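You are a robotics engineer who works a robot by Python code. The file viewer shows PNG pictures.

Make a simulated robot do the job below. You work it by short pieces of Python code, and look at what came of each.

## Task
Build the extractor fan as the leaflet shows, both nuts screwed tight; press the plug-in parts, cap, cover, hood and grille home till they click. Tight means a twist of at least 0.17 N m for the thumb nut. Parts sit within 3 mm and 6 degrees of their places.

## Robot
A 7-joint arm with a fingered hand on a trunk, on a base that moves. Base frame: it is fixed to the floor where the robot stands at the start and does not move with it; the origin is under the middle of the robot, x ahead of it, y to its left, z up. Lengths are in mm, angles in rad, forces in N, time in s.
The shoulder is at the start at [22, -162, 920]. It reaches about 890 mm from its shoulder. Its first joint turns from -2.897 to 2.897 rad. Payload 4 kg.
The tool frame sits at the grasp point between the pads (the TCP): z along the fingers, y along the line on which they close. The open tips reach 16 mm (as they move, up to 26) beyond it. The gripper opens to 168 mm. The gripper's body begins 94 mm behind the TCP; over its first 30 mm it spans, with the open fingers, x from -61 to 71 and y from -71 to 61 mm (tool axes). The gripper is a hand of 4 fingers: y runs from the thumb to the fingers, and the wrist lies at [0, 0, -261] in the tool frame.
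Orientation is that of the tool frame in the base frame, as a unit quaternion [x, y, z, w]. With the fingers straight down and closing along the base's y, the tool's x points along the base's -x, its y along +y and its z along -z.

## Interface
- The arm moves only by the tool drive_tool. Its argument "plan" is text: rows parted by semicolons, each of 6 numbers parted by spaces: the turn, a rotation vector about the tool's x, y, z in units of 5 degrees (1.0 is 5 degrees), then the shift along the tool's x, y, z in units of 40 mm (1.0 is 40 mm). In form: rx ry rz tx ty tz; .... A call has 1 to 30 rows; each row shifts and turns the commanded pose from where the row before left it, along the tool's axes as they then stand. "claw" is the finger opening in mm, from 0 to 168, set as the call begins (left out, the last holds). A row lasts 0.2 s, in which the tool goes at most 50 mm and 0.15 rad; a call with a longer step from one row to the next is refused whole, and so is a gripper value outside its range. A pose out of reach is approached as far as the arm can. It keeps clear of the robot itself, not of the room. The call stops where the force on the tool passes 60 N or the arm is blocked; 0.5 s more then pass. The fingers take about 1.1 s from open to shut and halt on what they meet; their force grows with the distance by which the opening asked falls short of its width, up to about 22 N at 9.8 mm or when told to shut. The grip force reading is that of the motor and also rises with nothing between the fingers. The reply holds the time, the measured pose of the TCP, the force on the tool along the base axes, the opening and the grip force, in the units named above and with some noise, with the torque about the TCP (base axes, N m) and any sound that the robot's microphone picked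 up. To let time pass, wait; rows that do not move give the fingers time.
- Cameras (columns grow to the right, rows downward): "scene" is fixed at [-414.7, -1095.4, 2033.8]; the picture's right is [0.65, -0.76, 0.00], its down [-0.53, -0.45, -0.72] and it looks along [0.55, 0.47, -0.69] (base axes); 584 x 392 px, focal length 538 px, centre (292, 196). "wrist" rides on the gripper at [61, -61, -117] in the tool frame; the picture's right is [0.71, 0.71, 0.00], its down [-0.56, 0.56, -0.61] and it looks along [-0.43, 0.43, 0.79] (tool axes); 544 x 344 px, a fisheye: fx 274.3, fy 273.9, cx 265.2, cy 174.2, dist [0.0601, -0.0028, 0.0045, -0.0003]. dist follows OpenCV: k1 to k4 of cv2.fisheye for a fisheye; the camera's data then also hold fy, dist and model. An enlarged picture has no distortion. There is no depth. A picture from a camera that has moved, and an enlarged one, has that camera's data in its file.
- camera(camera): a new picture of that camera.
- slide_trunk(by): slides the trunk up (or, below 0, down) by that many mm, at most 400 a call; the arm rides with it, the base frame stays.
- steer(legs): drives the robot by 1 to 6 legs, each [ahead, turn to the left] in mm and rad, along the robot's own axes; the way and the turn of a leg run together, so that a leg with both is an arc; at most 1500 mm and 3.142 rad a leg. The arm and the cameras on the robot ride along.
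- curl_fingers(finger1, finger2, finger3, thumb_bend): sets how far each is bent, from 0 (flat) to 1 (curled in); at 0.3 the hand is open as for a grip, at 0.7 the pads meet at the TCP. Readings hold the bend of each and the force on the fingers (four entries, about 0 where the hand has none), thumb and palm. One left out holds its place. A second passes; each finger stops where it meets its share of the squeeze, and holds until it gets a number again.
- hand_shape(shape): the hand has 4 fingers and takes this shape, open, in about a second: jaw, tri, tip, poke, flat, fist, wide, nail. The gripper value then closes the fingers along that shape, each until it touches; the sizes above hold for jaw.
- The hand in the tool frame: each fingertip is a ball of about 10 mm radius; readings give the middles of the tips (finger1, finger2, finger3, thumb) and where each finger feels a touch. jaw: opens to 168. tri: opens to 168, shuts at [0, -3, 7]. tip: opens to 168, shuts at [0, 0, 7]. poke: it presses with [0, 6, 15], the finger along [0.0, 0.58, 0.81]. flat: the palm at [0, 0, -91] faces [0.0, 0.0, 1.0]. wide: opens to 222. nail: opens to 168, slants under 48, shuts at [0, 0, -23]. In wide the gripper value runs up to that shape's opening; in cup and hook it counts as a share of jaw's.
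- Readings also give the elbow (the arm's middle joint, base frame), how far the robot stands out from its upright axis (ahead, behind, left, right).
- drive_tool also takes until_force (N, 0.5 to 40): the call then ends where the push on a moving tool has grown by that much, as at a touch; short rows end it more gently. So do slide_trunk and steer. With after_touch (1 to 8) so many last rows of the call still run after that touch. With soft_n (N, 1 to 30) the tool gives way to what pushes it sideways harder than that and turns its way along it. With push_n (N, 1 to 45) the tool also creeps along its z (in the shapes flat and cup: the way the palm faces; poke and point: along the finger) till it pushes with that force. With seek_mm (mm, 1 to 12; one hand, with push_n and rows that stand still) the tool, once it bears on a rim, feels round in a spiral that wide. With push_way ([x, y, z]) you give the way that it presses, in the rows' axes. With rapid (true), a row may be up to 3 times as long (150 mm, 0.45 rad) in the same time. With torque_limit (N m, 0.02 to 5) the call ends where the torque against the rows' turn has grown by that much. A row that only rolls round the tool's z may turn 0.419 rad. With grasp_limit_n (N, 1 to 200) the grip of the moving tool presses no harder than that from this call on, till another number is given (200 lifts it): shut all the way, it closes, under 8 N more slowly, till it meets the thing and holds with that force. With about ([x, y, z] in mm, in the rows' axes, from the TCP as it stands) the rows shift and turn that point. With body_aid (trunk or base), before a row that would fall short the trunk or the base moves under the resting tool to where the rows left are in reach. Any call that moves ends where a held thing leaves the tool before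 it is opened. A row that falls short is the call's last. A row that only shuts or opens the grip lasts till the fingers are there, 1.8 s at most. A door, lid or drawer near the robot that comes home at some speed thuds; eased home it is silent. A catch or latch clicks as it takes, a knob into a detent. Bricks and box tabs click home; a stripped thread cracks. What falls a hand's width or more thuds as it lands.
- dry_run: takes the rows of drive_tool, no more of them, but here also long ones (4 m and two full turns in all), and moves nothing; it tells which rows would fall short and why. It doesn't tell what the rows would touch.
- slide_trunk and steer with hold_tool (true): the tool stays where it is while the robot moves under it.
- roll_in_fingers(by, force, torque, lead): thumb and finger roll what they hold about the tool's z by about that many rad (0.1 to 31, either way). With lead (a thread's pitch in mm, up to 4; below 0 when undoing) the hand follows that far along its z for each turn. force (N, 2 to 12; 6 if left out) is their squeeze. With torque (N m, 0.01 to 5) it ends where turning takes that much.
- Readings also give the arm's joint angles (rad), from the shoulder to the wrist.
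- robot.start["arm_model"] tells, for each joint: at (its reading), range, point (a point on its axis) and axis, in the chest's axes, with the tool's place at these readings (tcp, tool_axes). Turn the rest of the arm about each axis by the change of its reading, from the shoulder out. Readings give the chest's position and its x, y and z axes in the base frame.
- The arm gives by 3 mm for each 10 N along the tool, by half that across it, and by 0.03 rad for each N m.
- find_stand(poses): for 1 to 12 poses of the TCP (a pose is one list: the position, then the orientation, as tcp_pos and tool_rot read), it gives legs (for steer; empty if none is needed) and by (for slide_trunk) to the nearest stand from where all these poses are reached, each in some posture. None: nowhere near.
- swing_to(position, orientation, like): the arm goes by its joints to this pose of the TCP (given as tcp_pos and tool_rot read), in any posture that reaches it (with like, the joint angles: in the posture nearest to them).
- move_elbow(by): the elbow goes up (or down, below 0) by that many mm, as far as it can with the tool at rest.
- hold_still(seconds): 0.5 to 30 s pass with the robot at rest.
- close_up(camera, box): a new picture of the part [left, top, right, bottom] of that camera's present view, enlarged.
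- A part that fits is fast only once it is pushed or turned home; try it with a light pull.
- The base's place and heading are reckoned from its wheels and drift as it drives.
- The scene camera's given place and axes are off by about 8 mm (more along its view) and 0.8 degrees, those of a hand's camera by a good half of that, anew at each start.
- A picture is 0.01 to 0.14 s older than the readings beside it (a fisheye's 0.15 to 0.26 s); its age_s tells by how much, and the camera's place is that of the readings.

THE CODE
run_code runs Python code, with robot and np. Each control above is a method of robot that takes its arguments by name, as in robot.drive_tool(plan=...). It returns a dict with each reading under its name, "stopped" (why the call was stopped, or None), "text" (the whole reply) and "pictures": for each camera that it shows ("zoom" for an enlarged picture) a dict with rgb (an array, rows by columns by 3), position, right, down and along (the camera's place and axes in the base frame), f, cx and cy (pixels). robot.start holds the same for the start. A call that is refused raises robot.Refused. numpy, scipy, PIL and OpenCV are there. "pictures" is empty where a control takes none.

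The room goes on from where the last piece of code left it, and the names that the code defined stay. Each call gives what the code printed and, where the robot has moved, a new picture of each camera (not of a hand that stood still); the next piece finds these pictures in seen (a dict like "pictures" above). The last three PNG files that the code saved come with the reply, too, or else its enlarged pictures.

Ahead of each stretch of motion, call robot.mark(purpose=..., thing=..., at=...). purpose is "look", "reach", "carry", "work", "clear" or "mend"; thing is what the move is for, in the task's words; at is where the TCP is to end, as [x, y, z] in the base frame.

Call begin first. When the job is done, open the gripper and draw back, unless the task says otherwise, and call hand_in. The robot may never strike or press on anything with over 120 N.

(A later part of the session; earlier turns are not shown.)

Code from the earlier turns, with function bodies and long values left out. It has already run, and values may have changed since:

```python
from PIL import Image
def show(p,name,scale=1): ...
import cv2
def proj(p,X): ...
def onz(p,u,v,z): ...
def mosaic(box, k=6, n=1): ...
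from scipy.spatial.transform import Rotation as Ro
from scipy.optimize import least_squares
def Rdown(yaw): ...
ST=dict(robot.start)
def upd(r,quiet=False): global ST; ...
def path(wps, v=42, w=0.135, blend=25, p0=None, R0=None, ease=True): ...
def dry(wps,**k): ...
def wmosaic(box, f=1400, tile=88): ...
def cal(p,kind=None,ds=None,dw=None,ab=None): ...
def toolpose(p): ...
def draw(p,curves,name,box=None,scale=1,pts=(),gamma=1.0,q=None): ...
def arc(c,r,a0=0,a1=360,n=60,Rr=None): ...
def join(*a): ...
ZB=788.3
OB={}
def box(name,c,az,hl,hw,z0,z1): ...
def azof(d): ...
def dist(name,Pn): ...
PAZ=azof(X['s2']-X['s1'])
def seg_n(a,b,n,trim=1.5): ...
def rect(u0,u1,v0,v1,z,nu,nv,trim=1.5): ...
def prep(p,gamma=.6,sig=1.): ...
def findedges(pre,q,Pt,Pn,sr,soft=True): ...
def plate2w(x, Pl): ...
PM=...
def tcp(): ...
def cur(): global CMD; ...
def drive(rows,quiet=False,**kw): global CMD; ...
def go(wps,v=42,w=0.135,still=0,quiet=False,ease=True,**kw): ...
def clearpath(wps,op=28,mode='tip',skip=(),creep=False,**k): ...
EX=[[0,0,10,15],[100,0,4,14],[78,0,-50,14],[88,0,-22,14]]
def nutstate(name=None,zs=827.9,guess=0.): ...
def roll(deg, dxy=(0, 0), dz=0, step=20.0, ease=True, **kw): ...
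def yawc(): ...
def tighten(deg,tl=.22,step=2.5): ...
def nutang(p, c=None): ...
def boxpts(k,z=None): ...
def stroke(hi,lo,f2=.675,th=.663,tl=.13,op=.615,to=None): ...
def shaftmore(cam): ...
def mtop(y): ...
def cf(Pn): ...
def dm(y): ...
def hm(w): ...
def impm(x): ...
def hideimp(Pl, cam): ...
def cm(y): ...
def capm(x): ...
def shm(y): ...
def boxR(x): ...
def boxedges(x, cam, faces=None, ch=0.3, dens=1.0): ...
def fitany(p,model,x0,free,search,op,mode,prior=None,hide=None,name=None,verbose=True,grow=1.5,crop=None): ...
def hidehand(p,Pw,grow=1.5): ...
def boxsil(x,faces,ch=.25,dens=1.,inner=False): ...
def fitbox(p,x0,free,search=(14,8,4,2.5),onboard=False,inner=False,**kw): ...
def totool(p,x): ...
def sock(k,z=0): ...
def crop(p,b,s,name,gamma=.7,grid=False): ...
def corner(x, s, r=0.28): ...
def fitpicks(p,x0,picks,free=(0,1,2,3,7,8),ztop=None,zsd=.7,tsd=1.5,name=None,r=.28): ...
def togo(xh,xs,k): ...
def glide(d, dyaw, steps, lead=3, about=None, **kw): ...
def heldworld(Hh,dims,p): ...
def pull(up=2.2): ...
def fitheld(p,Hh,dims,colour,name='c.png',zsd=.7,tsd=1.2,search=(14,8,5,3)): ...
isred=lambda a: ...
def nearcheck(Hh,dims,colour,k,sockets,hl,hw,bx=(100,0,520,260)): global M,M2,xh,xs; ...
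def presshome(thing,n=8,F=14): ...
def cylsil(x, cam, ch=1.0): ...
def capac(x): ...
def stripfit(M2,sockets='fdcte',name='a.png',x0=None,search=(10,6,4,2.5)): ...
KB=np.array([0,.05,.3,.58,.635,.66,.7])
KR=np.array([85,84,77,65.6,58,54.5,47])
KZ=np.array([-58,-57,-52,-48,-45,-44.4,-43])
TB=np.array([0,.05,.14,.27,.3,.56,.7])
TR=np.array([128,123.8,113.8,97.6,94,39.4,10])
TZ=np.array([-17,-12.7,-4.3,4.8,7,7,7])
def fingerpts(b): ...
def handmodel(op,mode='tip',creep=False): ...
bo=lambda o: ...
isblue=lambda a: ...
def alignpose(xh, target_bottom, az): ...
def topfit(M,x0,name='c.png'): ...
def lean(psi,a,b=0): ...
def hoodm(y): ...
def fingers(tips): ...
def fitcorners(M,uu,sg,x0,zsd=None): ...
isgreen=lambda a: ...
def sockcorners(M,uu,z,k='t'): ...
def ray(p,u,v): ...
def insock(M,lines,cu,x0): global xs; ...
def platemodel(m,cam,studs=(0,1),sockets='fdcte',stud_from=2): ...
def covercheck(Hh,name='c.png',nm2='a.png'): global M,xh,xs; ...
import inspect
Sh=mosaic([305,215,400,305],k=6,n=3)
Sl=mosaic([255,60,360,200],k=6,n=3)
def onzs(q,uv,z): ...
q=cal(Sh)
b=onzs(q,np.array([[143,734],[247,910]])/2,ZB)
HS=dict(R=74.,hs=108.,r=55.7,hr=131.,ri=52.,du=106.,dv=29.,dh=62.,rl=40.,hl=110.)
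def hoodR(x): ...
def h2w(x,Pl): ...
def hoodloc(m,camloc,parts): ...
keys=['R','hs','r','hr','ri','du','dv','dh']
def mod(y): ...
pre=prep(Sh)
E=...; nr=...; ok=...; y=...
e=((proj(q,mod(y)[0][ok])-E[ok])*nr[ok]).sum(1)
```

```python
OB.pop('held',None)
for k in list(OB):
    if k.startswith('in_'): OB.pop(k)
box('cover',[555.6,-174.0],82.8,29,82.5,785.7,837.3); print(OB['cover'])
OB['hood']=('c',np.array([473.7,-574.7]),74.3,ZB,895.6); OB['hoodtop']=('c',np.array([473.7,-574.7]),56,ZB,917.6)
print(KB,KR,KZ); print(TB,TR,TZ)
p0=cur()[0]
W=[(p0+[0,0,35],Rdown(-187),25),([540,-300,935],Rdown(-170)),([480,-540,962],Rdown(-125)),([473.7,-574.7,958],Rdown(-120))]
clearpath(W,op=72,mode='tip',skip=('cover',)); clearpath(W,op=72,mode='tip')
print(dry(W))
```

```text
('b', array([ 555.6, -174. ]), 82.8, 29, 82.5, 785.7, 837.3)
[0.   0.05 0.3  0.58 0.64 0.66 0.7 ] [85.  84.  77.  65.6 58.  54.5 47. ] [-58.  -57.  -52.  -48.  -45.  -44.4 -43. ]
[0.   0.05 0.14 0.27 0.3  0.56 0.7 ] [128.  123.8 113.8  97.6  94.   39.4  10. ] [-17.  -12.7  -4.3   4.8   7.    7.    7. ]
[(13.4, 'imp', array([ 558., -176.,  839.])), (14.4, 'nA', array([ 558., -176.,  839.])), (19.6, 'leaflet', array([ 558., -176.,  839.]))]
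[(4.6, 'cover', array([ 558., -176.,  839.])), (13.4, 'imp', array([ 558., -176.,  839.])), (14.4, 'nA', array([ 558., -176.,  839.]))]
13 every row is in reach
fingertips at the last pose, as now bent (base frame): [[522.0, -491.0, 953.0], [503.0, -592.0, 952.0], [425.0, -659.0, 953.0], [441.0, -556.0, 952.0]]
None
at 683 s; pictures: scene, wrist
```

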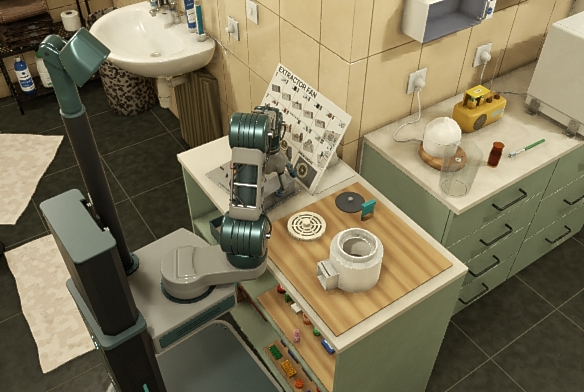

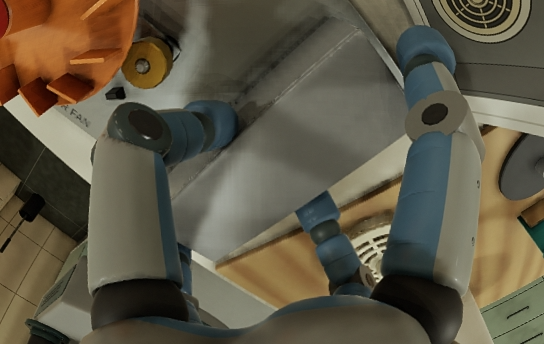

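```python
robot.mark(purpose='clear',thing='cover',at=[557.9,-175.7,870])
r=drive([np.zeros(6)]+path([(p0+[0,0,32],Rdown(-187))],v=22,ease=False),claw=72)
robot.mark(purpose='reach',thing='hood',at=[473.7,-574.7,958])
r=go(W[1:],v=46)
r=upd(robot.hand_shape(shape='jaw'))
print(r['fingertips'],r['bend'])
```

```text
t 685.5 tcp [558.8, -175.0, 868.9] yaw -187.0 tilt [0.01 0.23] F [-0.3, 0.1, 0.4] T [0.01, -0.01, 0.03] op 71.1 ff [0.1, 0.0, 0.0, 0.0, 0.0]  {}
t 688.9 tcp [474.4, -574.0, 959.6] yaw -119.8 tilt [ 0.16 -0.04] F [0.5, 0.0, -0.2] T [-0.02, 0.01, 0.03] op 71.0 ff [0.0, 0.0, 0.1, 0.0, 0.1]  {}
t 689.8 tcp [474.4, -574.1, 959.7] yaw -119.8 tilt [ 0.16 -0.04] F [0.1, -0.6, -0.7] T [0.03, 0.0, 0.02] op 166.2 ff [0.0, 0.0, 0.0, 0.0, 0.1]  {}
[[95.2, 0.7, 6.0], [0.3, 91.1, 7.4], [-95.5, 0.3, 6.4], [0.8, -91.9, 6.3]] [0.29, 0.31, 0.29, 0.31]
at 690 s; pictures: scene, wrist
```

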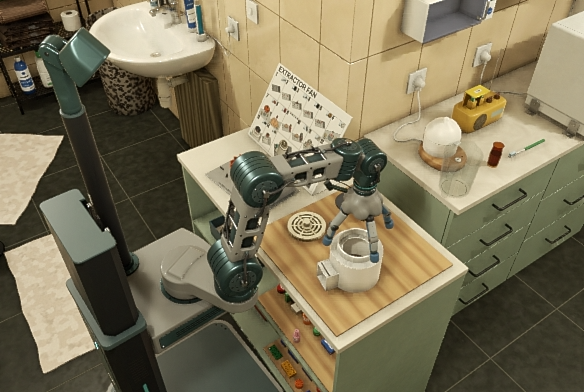

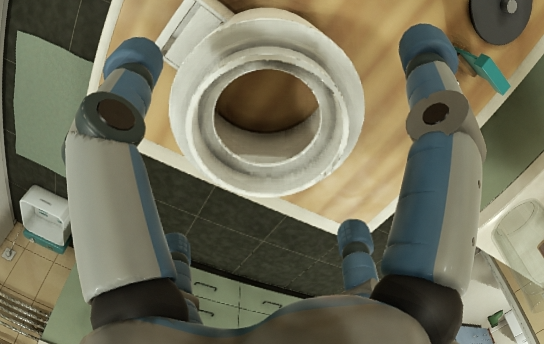

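```python
Mh2=wmosaic([120,0,400,215],f=1000)
show(Mh2,'a.png',1200/Mh2['rgb'].shape[1]); print(Mh2['rgb'].shape)
Msh2=wmosaic([430,0,544,120],f=900); show(Msh2,'b.png',900/Msh2['rgb'].shape[1]); print(Msh2['rgb'].shape)
```

```text
(957, 1279, 3)
(935, 937, 3)
at 690 s; pictures: a.png, b.png
```

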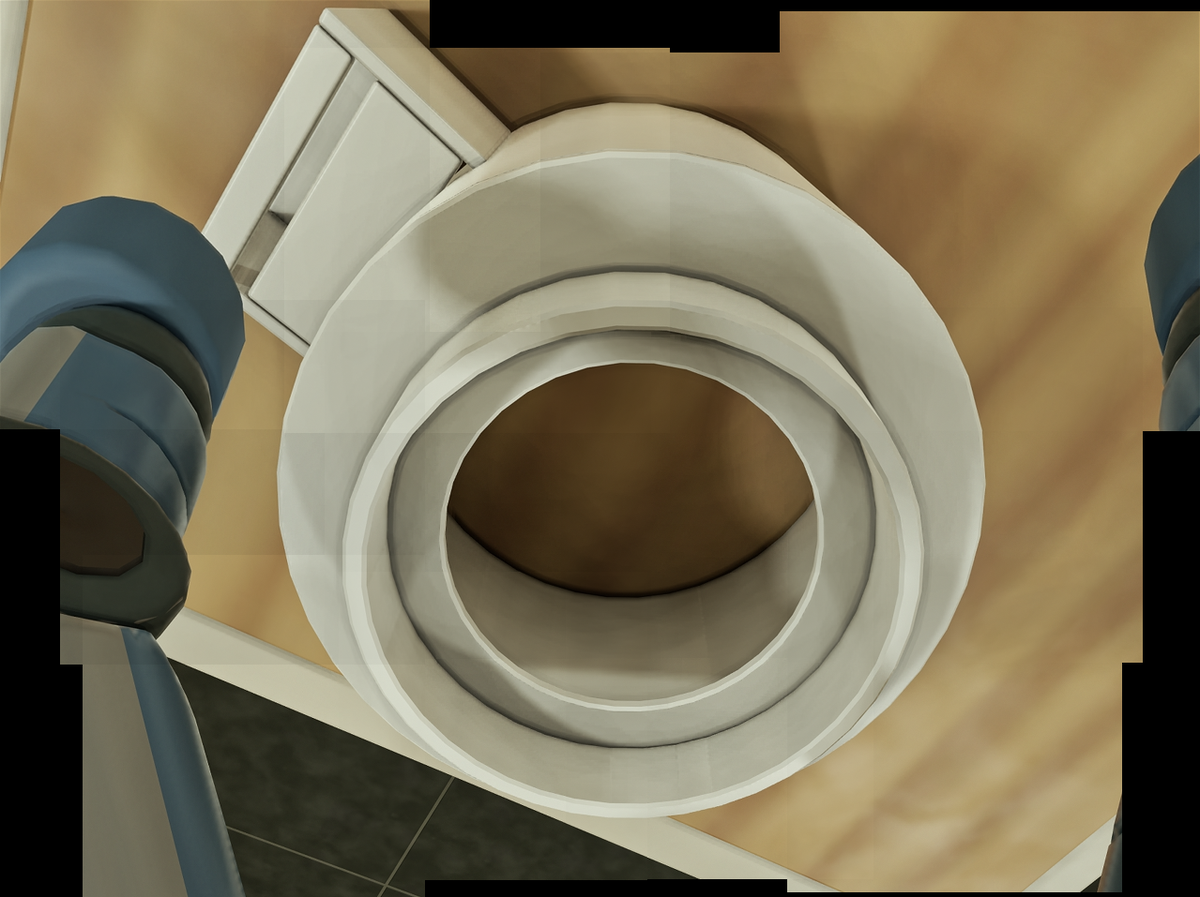

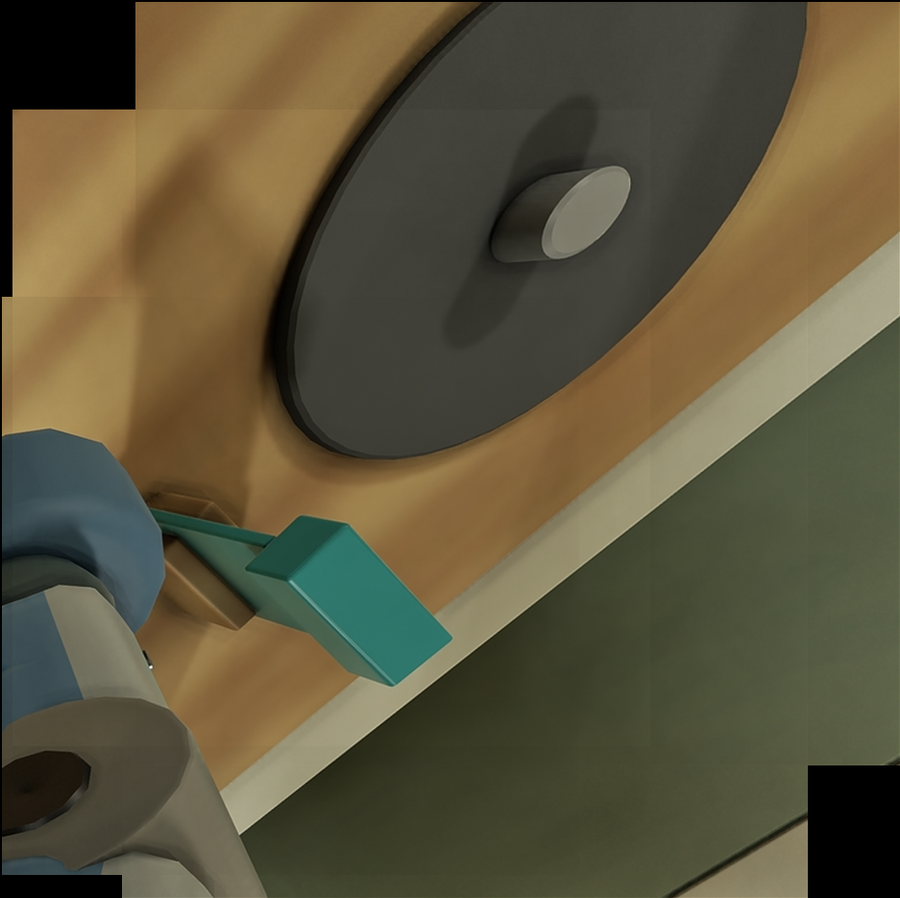

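```python
qw=cal(Mh2); s_=1279/1200
HS=dict(R=74.0,hs=108.5,r=55.9,hr=130.5,ri=52,du=105.6,dv=29.,dh=60.5,rl=40.,hl=108.5,Ri=71.)
def hoodW(m,cl,parts='rilsb'):
    a=[]; az=azof(cl[:2])
    if 'r' in parts: a+=[arc([0,0,m['hr']-.4],m['r']-.3,az+125,az+235,40)]
    if 'i' in parts: a+=[arc([0,0,m['hr']-.3],m['ri']+.2,az-45,az+45,40)]
    if 'l' in parts: a+=[arc([0,0,m['hl']-.3],m['rl'],az-60,az+60,40)]
    if 's' in parts: a+=[arc([0,0,m['hs']-.5],m['R']-.3,az+45,az+125,30),arc([0,0,m['hs']-.5],m['R']-.3,az-125,az-45,30)]
    if 'b' in parts: a+=[arc([0,0,.5],m['R']-.3,az-25,az+15,20)]
    if 'B' in parts: a+=[arc([0,0,.3],m['Ri'],az+145,az+215,30)]
    return join(*a)
kw_=['R','hs','r','hr','ri','rl','Ri']
def modw(y,parts='rilsbB'):
    x=[y[0],y[1],ZB,153.3,0,0]; m=dict(HS); m.update(zip(kw_,y[2:])); m['hl']=m['hs']; cl=hoodR(x).inv().apply(qw['position']-x[:3]); a,b=hoodW(m,cl,parts); return h2w(x,a),h2w(x,b)
y0=np.r_[473.7,-574.7,[HS[k] for k in kw_]]
y=fitany(Mh2,modw,y0,[0,1],(14,8),0,0)
y=fitany(Mh2,modw,y,range(9),(8,5,3,2),0,0,prior=lambda x:np.r_[(x[3]-108.5)/.3,(x[5]-130.5)/.3],name='a.png')
print(dict(zip(kw_,y[2:].round(2))))
pk=np.array([[327,9],[320,24],[353,58],[376,81],[230,272],[248,296],[485,161],[243,311],[303,355],[205,228]])*s_
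xh0=[y[0],y[1],ZB,153.3,0,0]
for z in (846,848,850):
    print(z,hoodR(xh0).inv().apply(onzs(qw,pk,z)-xh0[:3])[:,:2].round(1).tolist())
print(hoodR(xh0).inv().apply(onzs(qw,np.array([[388,9],[510,131]])*s_,ZB)-xh0[:3]))
```

```text
fit n 228 inl 128 med 0.83 [ 473.77 -574.38   74.    108.5    55.9   130.5    52.     40.     71.  ]
fit n 230 inl 228 med 0.27 [ 474.02 -575.25   74.98  106.51   57.01  128.38   51.81   40.43   69.76]
{'R': np.float64(74.98), 'hs': np.float64(106.51), 'r': np.float64(57.01), 'hr': np.float64(128.38), 'ri': np.float64(51.81), 'rl': np.float64(40.43), 'Ri': np.float64(69.76)}
846 [[106.4, -30.7], [106.3, -27.7], [98.5, -27.3], [93.1, -27.2], [98.4, 24.8], [93.0, 26.6], [68.3, -30.6], [92.3, 30.3], [77.0, 29.8], [106.7, 20.3]]
848 [[106.1, -31.0], [105.9, -28.1], [98.3, -27.7], [92.8, -27.5], [98.1, 24.0], [92.7, 25.8], [68.3, -30.9], [92.1, 29.5], [76.9, 28.9], [106.3, 19.5]]
850 [[105.7, -31.3], [105.5, -28.4], [98.0, -28.0], [92.6, -27.9], [97.8, 23.2], [92.5, 25.0], [68.3, -31.2], [91.8, 28.6], [76.8, 28.1], [105.9, 18.8]]
[[106.05 -31.09   0.  ]
 [ 68.5  -30.86   0.  ]]
at 690 s; pictures: a.png
```

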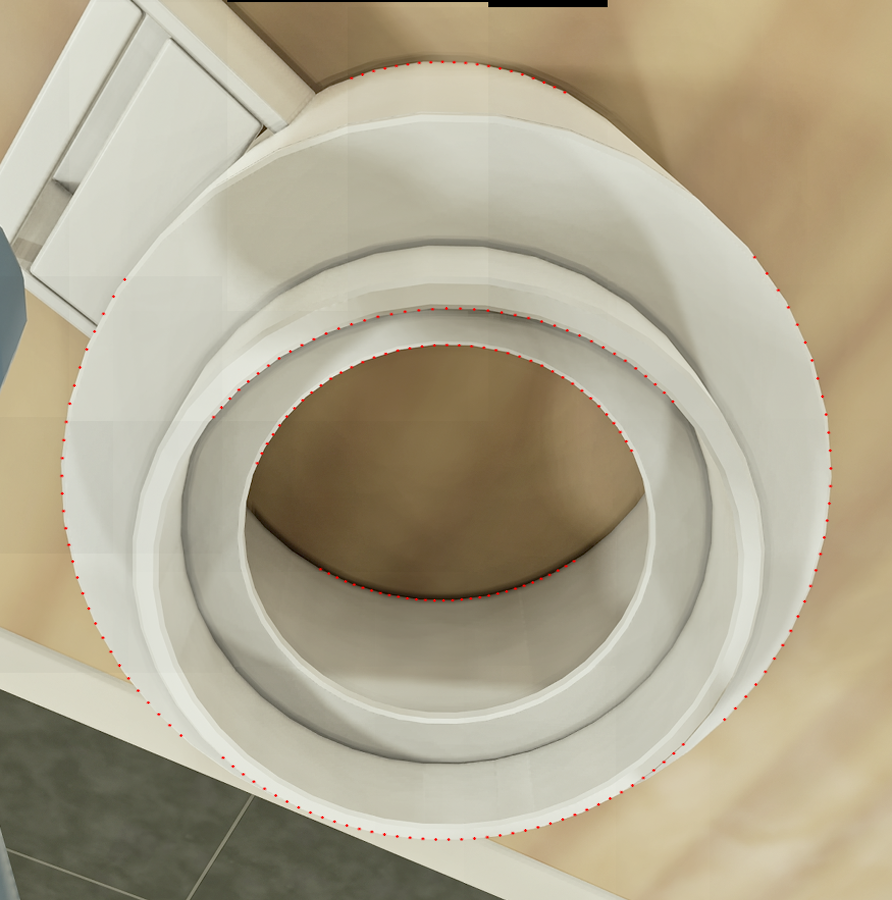

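```python
HS.update(R=74.3,hs=107.8,r=56.2,hr=129.8,ri=51.7,du=106.1,dv=30.4,dh=59.,rl=40.2,hl=107.8,Ri=70.5,s0=92.8,s1=98.3)
off=tcp()-cur()[0]; print(off)
robot.mark(purpose='reach',thing='hood',at=[473.9,-574.9,916.5])
r=go([([473.5,-575.3,940],Rdown(-120),14),([473.5,-575.3,915.3],Rdown(-120),11)],claw=130,still=1)
print(r['fingertips'])
```

```text
[0.7 0.6 1.7]
t 691.3 tcp [473.4, -576.5, 916.3] yaw -119.8 tilt [ 0.16 -0.04] F [0.2, 0.1, -0.4] T [0.03, -0.03, 0.03] op 131.0 ff [0.0, 0.0, 0.0, 0.0, 0.1]  {}
[[73.5, -0.1, 7.1], [0.5, 74.4, 6.2], [-73.2, 0.4, 7.1], [-0.5, -74.2, 7.4]]
at 691 s; pictures: scene, wrist
```

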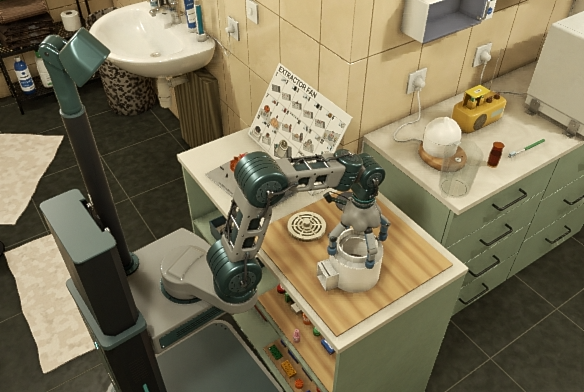

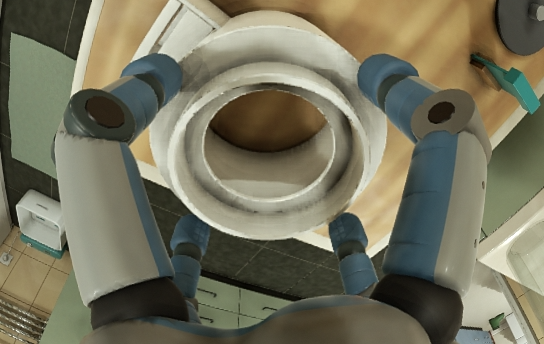

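```python
def hoodT(m,cl,parts):
    a=[]; az=azof(cl[:2])
    if 'r' in parts: a+=[arc([0,0,m['hr']-.4],m['r']-.3,az+110,az+250,50)]
    if 'i' in parts: a+=[arc([0,0,m['hr']-.3],m['ri']+.2,az-35,az+35,30)]
    if 'l' in parts: a+=[arc([0,0,m['hl']-.3],m['rl'],az-70,az-35,14),arc([0,0,m['hl']-.3],m['rl'],az+35,az+70,14)]
    if 's' in parts: a+=[arc([0,0,m['hs']-.5],m['R']-.3,az+35,az+115,40),arc([0,0,m['hs']-.5],m['R']-.3,az-115,az-35,40)]
    if 'b' in parts: a+=[arc([0,0,.5],m['R']-.3,az-22,az+12,20)]
    if 'd' in parts:
        h=m['dh']; a+=[seg_n([m['s0'],-24,h-.3],[m['s0'],24,h-.3],24),seg_n([m['s1'],-24,h-.3],[m['s1'],24,h-.3],24),seg_n([m['du'],-26,h-.4],[m['du'],26,h-.4],24)]
    return join(*a)
def hoodfit(M,x0,free=(0,1,2,3,4,5),parts='rilsbd',search=(10,6,3,2),name='c.png',w=.05):
    q=cal(M); x0=np.array(x0,float)
    def mod(x):
        cl=hoodR(x0).inv().apply(q['position']-x0[:3]); a,b=hoodT(HS,cl,parts); return h2w(x,a),h2w(x,b)
    return fitany(M,mod,x0,free,search,0,0,prior=lambda x:(x[4:6]-x0[4:6])/w,name=name,grow=2)
Mh3=wmosaic([120,0,420,250],f=900)
xh=hoodfit(Mh3,[473.9,-574.9,ZB,153.4,0,0],free=(0,1,2,3))
print(toolpose(Mh3)[0])
Msh3=wmosaic([450,0,544,130],f=900); show(Msh3,'b.png',900/Msh3['rgb'].shape[1])
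```

```text
fit n 202 inl 176 med 0.42 [ 473.02 -576.3   787.39  153.01    0.      0.  ]
[ 473.4 -576.5  916.3]
at 691 s; pictures: c.png, b.png
```

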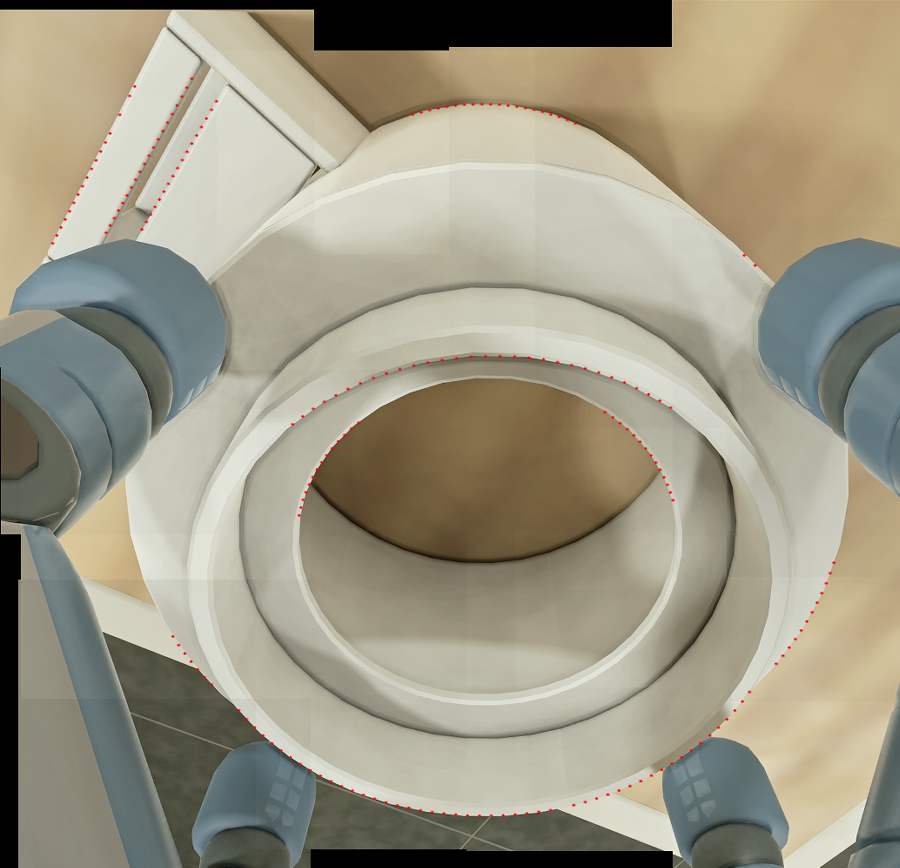

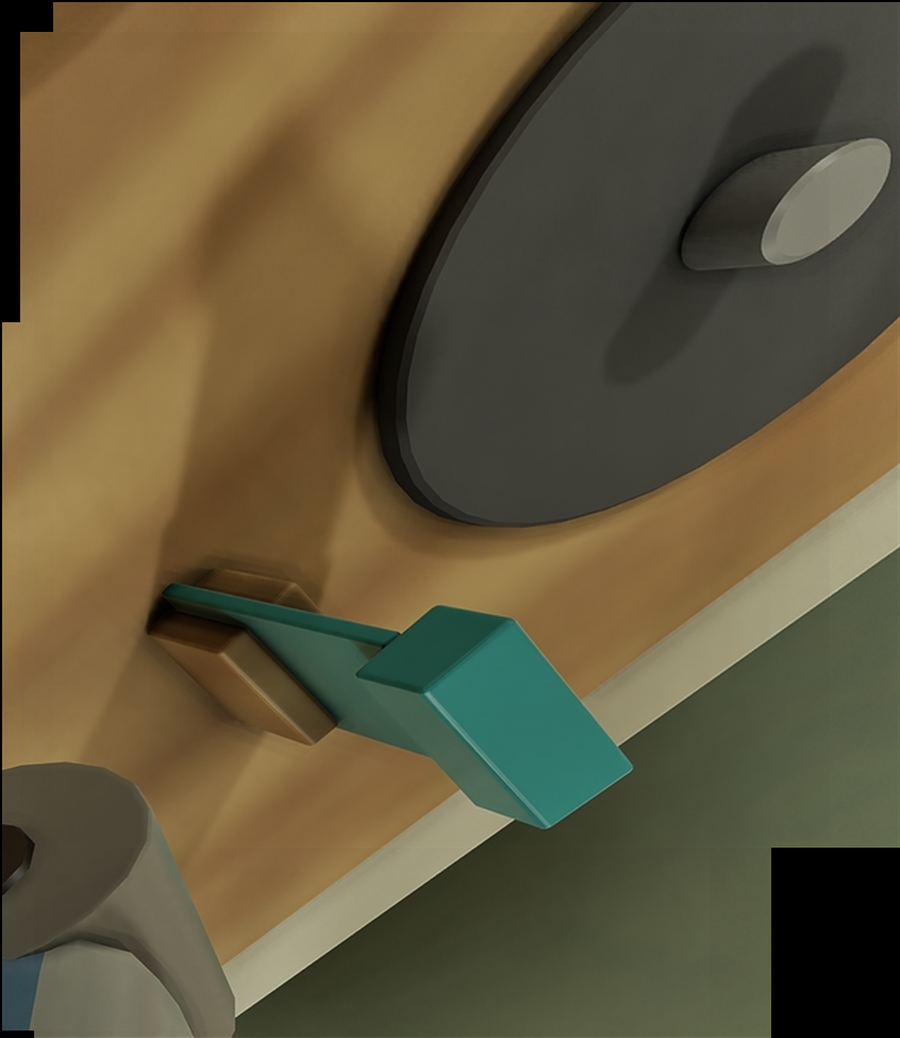

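```python
r=drive([np.zeros(6)],claw=101)
print(r['fingertips'],r['bend'])
p0=cur()[0]
W=[(p0+[0,0,25],Rdown(-120),14),([490,-500,1000],Rdown(-128)),([545,-260,1030],Rdown(-165)),([573.2,-36.5,1028],Rdown(-190.3))]
dry(W)
```

```text
t 692.6 tcp [473.4, -576.5, 916.0] yaw -119.8 tilt [ 0.31 -0.08] F [-0.4, -0.6, -0.2] T [0.0, -0.02, -0.01] op 104.6 ff [13.9, 14.0, 14.0, 0.1, 15.1]  {'mean force': [-0.08, 0.07, 0.07], 'touch': [[55.8, -1.0, 7.0], [1.3, 55.3, 6.4], [-55.4, 1.8, 7.4], [-1.3, -55.6, 5.4]]}
[[61.8, 0.9, 7.0], [0.2, 62.6, 6.9], [-61.6, -0.8, 6.7], [0.5, -61.9, 6.5]] [0.45, 0.45, 0.45, 0.45]
17 every row is in reach
fingertips at the last pose, as now bent (base frame): [[634.0, -48.0, 1021.0], [562.0, -98.0, 1021.0], [512.0, -26.0, 1021.0], [584.0, 24.0, 1022.0]]
at 693 s; pictures: scene, wrist
```

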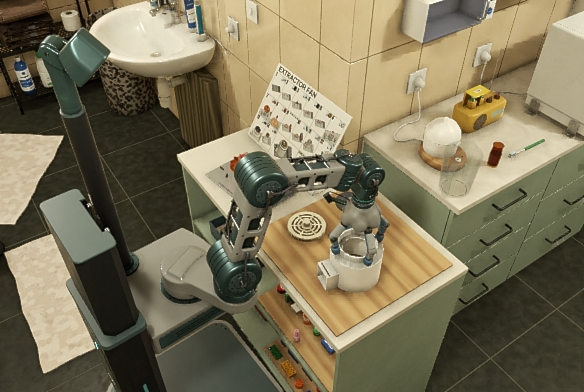

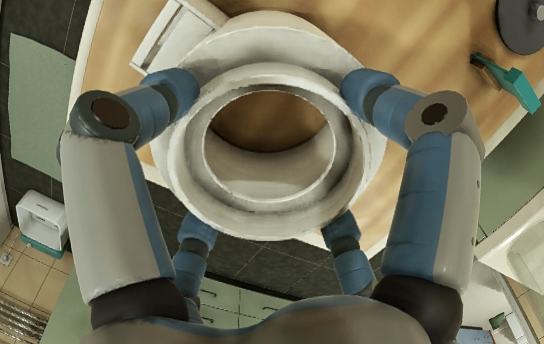

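```python
robot.mark(purpose='carry',thing='hood',at=[573.2,-35.6,915])
r=go(W,v=40,w=.11,still=2)
M=wmosaic([60,0,480,290],f=800); show(M,'a.png',1300/M['rgb'].shape[1])
```

```text
t 697.1 tcp [574.2, -36.4, 1029.8] yaw -190.3 tilt [-0.24 -0.09] F [-0.6, -0.4, -2.8] T [-0.04, 0.02, 0.0] op 105.8 ff [8.8, 9.4, 8.9, 0.1, 9.6]  {'mean force': [-0.11, 0.12, -2.51], 'touch': [[56.2, -1.7, 6.9], [1.1, 54.8, 6.8], [-55.2, 1.0, 7.2], [-1.5, -55.4, 7.1]]}
at 697 s; pictures: scene, wrist, a.png
```

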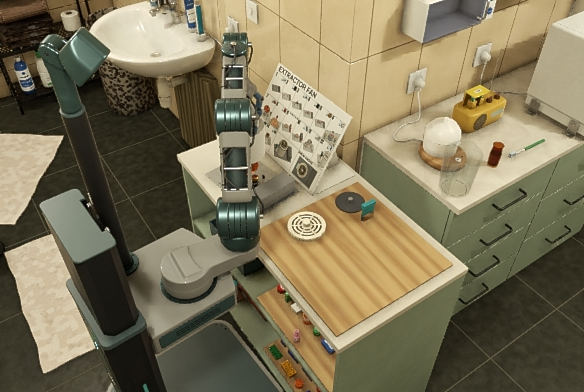

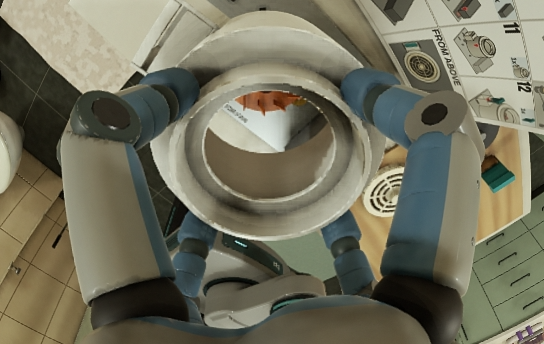

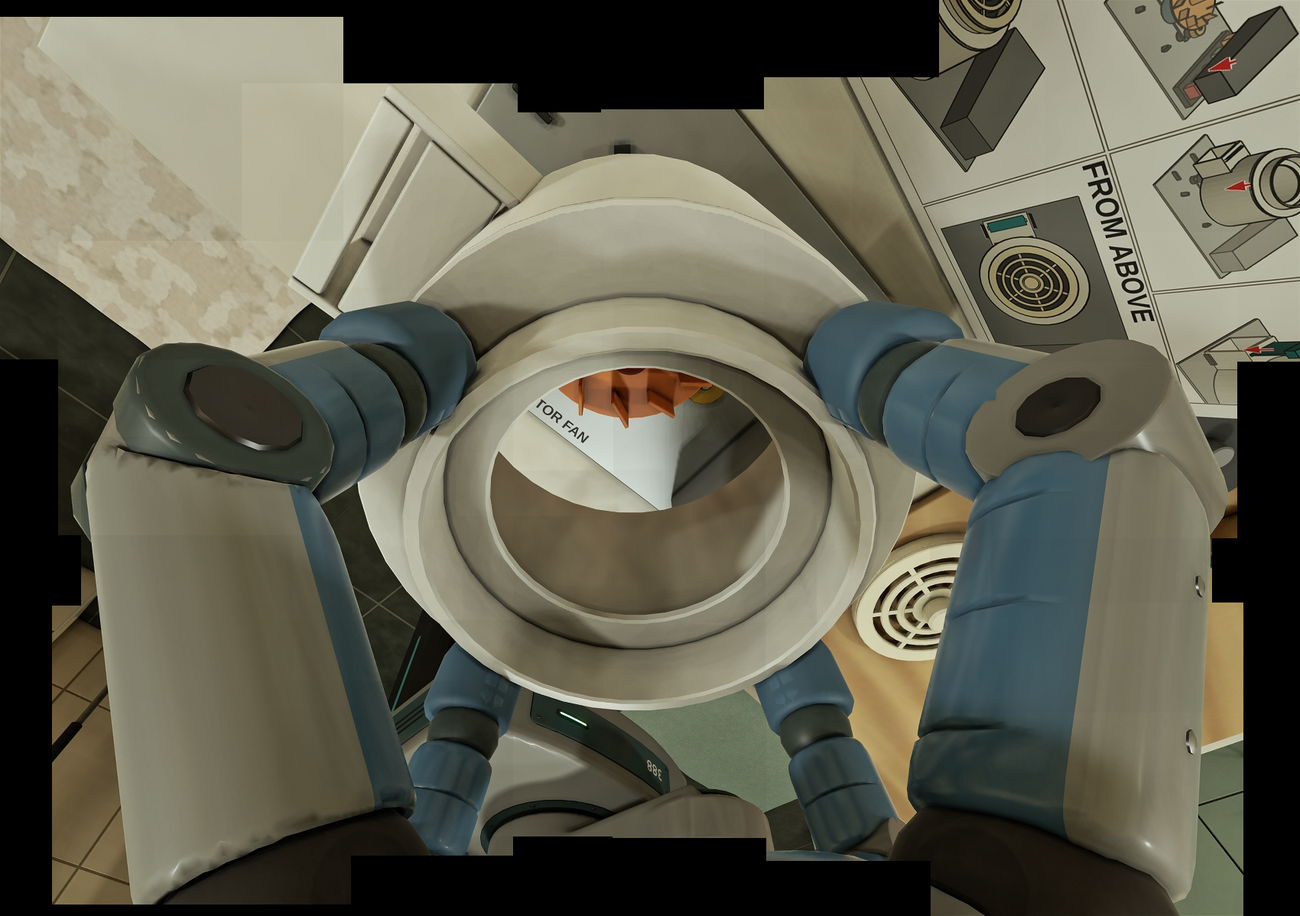

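```python
def hoodT(m,cl,parts):
    a=[]; az=azof(cl[:2])
    if 'r' in parts: a+=[arc([0,0,m['hr']-.4],m['r']-.3,az+150,az+210,30)]
    if 'i' in parts: a+=[arc([0,0,m['hr']-.3],m['ri']+.2,az-35,az+35,30)]
    if 'l' in parts: a+=[arc([0,0,m['hl']-.3],m['rl'],az-70,az-35,14),arc([0,0,m['hl']-.3],m['rl'],az+35,az+70,14)]
    if 's' in parts: a+=[arc([0,0,m['hs']-.5],m['R']-.3,az+35,az+115,40),arc([0,0,m['hs']-.5],m['R']-.3,az-115,az-35,40)]
    if 'b' in parts: a+=[arc([0,0,.5],m['R']-.3,az-22,az+12,20)]
    if 'B' in parts: a+=[arc([0,0,.3],m['Ri'],az+145,az+215,30)]
    if 'd' in parts:
        h=m['dh']; a+=[seg_n([m['s1'],-24,h-.3],[m['s1'],24,h-.3],24),seg_n([m['du'],-26,h-.4],[m['du'],26,h-.4],24),seg_n([72,-m['dv'],.4],[92,-m['dv'],.4],12)]
    return join(*a)
tp,Rr=toolpose(M)
x0=np.r_[tp+Rr.apply([0,0,128.6]),82.6,0,0]
xh=hoodfit(M,x0,parts='rilsbBd',w=1.0)
def hoodtool(M,x):
    tp,Rr=toolpose(M); Rb=Rr.inv()*hoodR(x); ax=Rb.apply([1,0,0.]); zz=-Rb.apply([0,0,1.]); bot=Rr.inv().apply(np.array(x[:3])-tp)
    return dict(bot=bot,top=bot-zz*HS['hr'],turn=np.degrees(np.arctan2(ax[1],ax[0])),tilt=np.degrees(zz[:2]),R=Rb)
Hd=hoodtool(M,xh); print({k:np.round(v,2) for k,v in Hd.items() if k!='R'})
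def hoodworld(Hd,M):
    tp,Rr=toolpose(M); Rw=Rr*Hd['R']; up=Rw.apply([0,0,1.]); ax=Rw.apply([1,0,0.]); return np.r_[tp+Rr.apply(Hd['bot']),azof(ax[:2]),np.degrees(-up[1]),np.degrees(up[0])]
def hoodhides(xh,Pw,cam,g=1.5):
    s=np.linspace(0.0,.9,400)[:,None,None]; L=hoodR(xh).inv().apply((Pw[None]+(cam-Pw)[None]*s-xh[:3]).reshape(-1,3)).reshape(400,-1,3); r=np.hypot(L[...,0],L[...,1]); z=L[...,2]; m=HS
    h=((r>m['Ri']-g)&(r<m['R']+g)&(z>-g)&(z<m['hs']+g))|((r>m['rl']-g)&(r<m['R']+g)&(abs(z-m['hs']+1.5)<1.5+g))|((r>m['ri']-g)&(r<m['r']+g)&(z>m['hs'])&(z<m['hr']+g))|((L[...,0]>66)&(L[...,0]<m['du']+g)&(abs(L[...,1])<m['dv']+g)&(z>-g)&(z<m['dh']+g))
    return h.any(0)
def platefit2(M,xh,name='a.png',search=(10,6,4,2.5)):
    q=cal(M); pre=prep(M); piv=toolpose(M)[0]; x=np.r_[0,0,0,0,0,np.radians(.35),piv]
    Pl,Pn=join(rect(PM['u0'],PM['u1'],-PM['v'],PM['v'],0,140,90,trim=3),seg_n([-111.4,-80,51.2],[-111.4,80,51.2],60))
    Pw=plate2w(x,Pl); vis=~hidehand(M,Pw,2.5)&~hoodhides(xh,Pw,q['position'])
    s=np.linspace(0.03,1,80)[:,None,None]; ry=Pw[None]+(q['position']-Pw)[None]*s*.7
    for k in ('imp','cover','capon','nA','nB'): vis&=~(dist(k,ry.reshape(-1,3)).reshape(80,-1)<1.).any(0)
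    for sr in search:
        E,nr,ok=findedges(pre,q,plate2w(x,Pl),plate2w(x,Pn),sr); ok&=vis
        def f(y):
            e=((proj(q,plate2w(np.r_[y,piv],Pl[ok]))-E[ok])*nr[ok]).sum(1); c=max(sr/4,.7)
            return np.r_[np.sign(e)*c*np.sqrt(np.log1p((e/c)**2)),y[3:5]/.001,y[2]/1.,(y[5]-np.radians(.35))/.003,y[:2]/5]
        x[:6]=least_squares(f,x[:6],x_scale=[1,1,1,.005,.005,.005]).x
    e=((proj(q,plate2w(x,Pl[ok]))-E[ok])*nr[ok]).sum(1); print('plate: n',ok.sum(),'inl',(abs(e)<1).sum(),'med %.2f'%np.median(abs(e)),'shift',x[:3],'turn',np.degrees(x[3:6]))
    im=draw(M,[plate2w(x,Pl[ok])],None,gamma=.7); s=1300/im.shape[1]; Image.fromarray(cv2.resize(im,None,fx=s,fy=s,interpolation=cv2.INTER_AREA)).save(name)
    return x
xs=platefit2(M,xh)
print(plate2w(xs,np.zeros((1,3)))[0]-xh[:3], PAZ+np.degrees(xs[5])-xh[3])
```

```text
fit n 203 inl 197 med 0.31 [573.82 -36.11 901.38  83.28   0.08   0.28]
{'bot': array([  0.06,  -0.52, 128.42]), 'top': array([ 0.22, -0.15, -1.38]), 'turn': np.float64(-93.61), 'tilt': array([-0.07, -0.16])}
plate: n 120 inl 120 med 0.09 shift [ 0.26 -0.45 -0.05] turn [ 0.01 -0.    0.35]
[  -0.15    0.54 -115.77] -0.5290382621695358
at 697 s; pictures: c.png, a.png
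```

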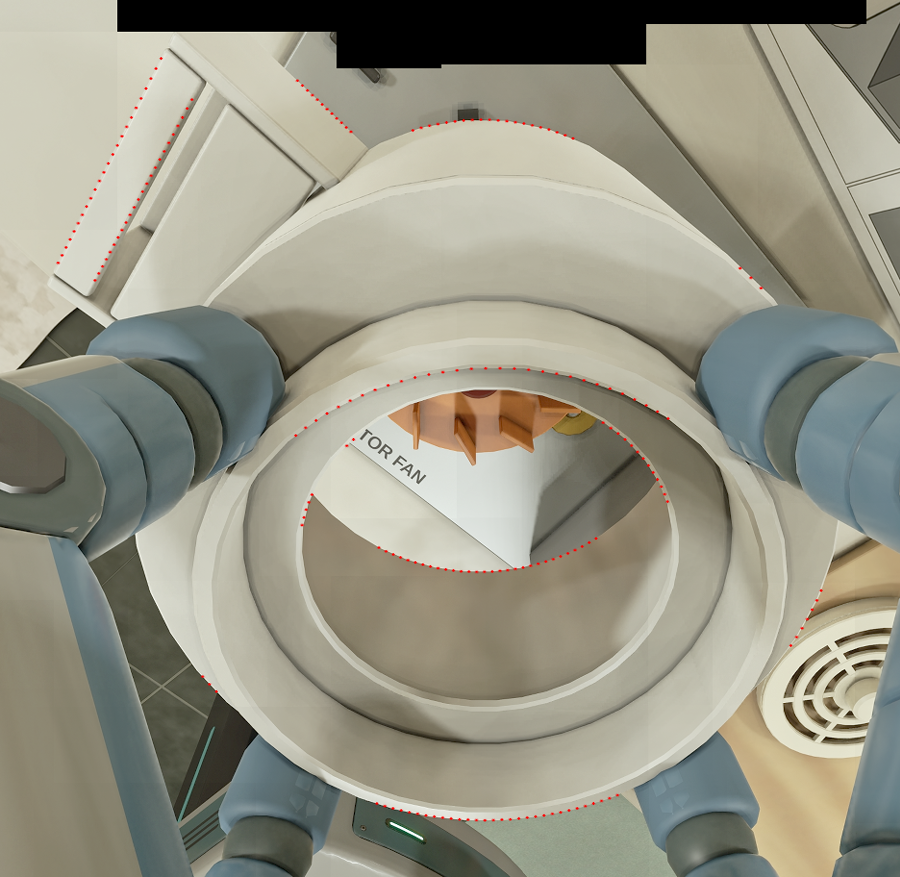

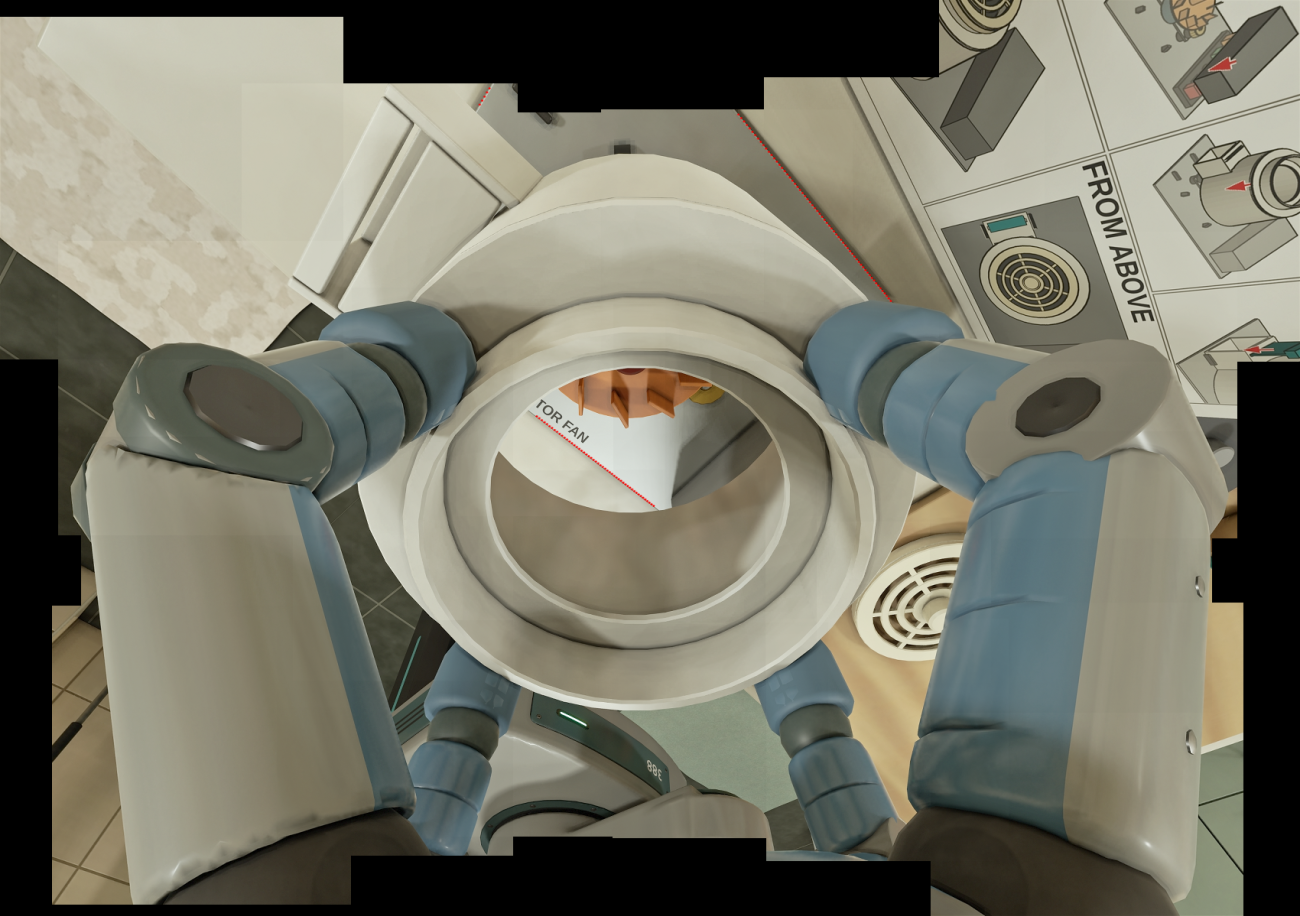

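```python
r=glide([-0.1,0.5],-0.5,[8,12,12,12,12,10,8,7,6,5,4,0,0],lead=4,until_force=4,claw=97)
def hoodcheck(Hd):
    global M,xh,xs
    M=wmosaic([60,0,480,290],f=800); xh=hoodfit(M,hoodworld(Hd,M),parts='rilsbd',w=.3,search=(6,3,2)); Hn=hoodtool(M,xh); print({k:np.round(v,2) for k,v in Hn.items() if k!='R'})
    xs=platefit2(M,xh); d=plate2w(xs,np.zeros((1,3)))[0]-xh[:3]; da=PAZ+np.degrees(xs[5])-xh[3]; print('to go',d,'turn %.2f'%da,'| reading-cmd',tcp()-cur()[0]); return d,da,Hn
d,da,Hd2=hoodcheck(Hd)
```

```text
t 702.0 tcp [573.8, -35.6, 932.9] yaw -190.8 tilt [0.24 0.09] F [0.6, -0.1, -2.7] T [-0.05, 0.01, 0.01] op 104.8 ff [15.7, 15.8, 15.4, 0.1, 16.5]  {'mean force': [0.22, -0.3, -2.78], 'touch': [[54.5, -1.0, 6.2], [1.0, 55.8, 6.8], [-55.7, 1.6, 7.0], [-0.3, -56.3, 6.8]]}
fit n 177 inl 169 med 0.31 [574.44 -34.79 804.53  82.89   0.3   -0.18]
{'bot': array([ -0.01,  -0.61, 128.37]), 'top': array([ 0.2 , -0.17, -1.43]), 'turn': np.float64(-93.67), 'tilt': array([-0.09, -0.2 ])}
plate: n 54 inl 54 med 0.06 shift [1.26 0.26 0.01] turn [ 0.   -0.    0.35]
to go [  0.22  -0.1  -18.87] turn -0.14 | reading-cmd [0.7 0.4 0.9]
at 702 s; pictures: scene, wrist, c.png, a.png
```

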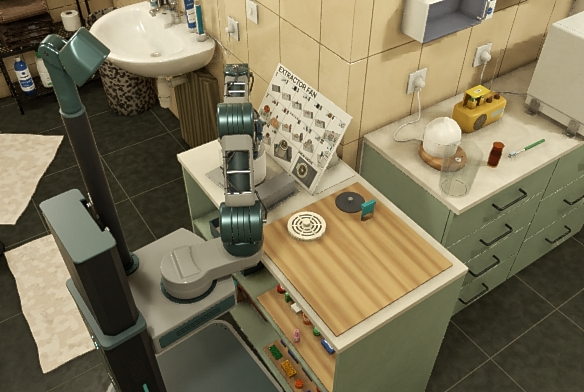

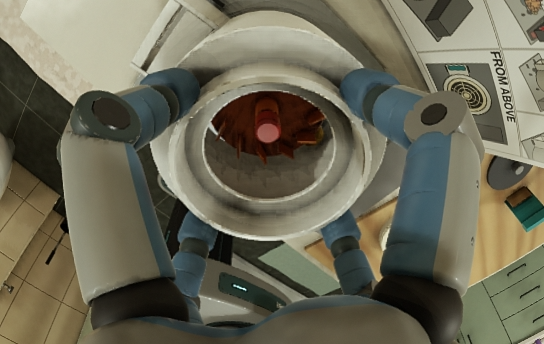

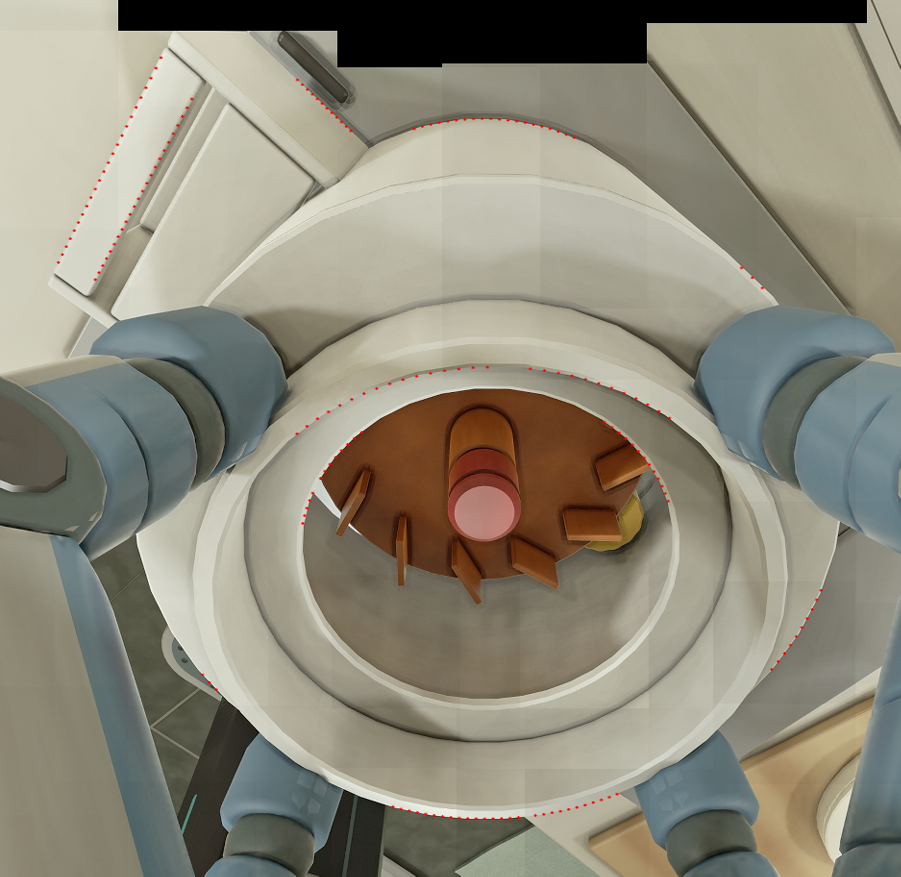

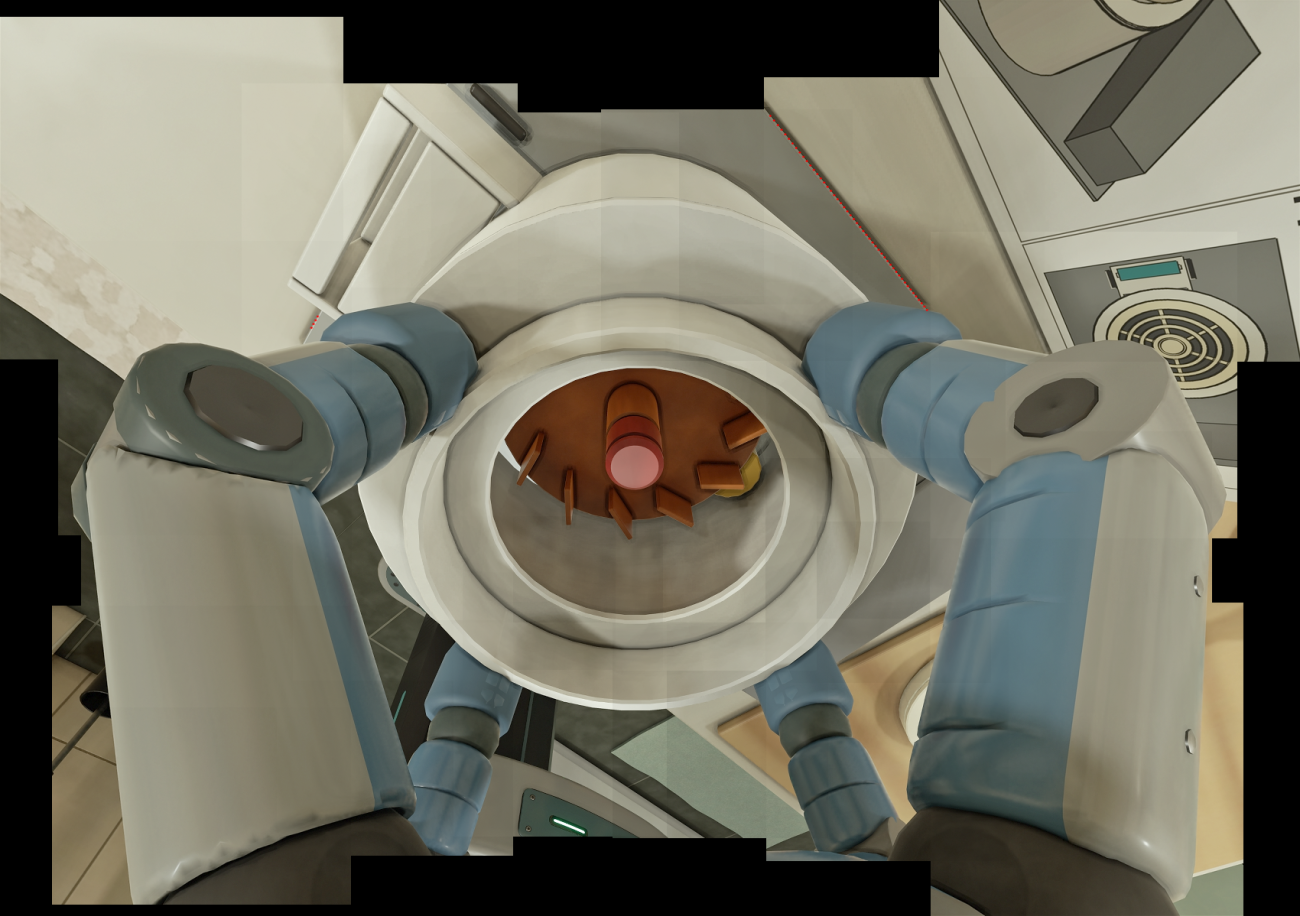

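```python
r=glide([0.1,-0.05],0,[3,3,2.5,2,2,2,2,1.5,1.5,1.5],lead=2,until_force=6)
print(r['stopped'],r.get('heard'))
```

```text
t 704.6 tcp [574.0, -36.4, 914.9] yaw -190.8 tilt [0.24 0.09] F [-0.3, 1.0, -0.7] T [-0.07, 0.01, -0.04] op 104.5 ff [15.7, 15.8, 15.1, 0.0, 16.6] STOP: stopped in row 10: the force on the tool changed by as much as was asked; the commanded pose now lies on the r {'touch': [[54.3, -1.5, 7.0], [1.3, 55.5, 7.5], [-55.5, 0.7, 6.9], [-0.1, -56.2, 5.3]]}
stopped in row 10: the force on the tool changed by as much as was asked; the commanded pose now lies on the row's line, as far along as the tool got None
at 705 s; pictures: scene, wrist
```

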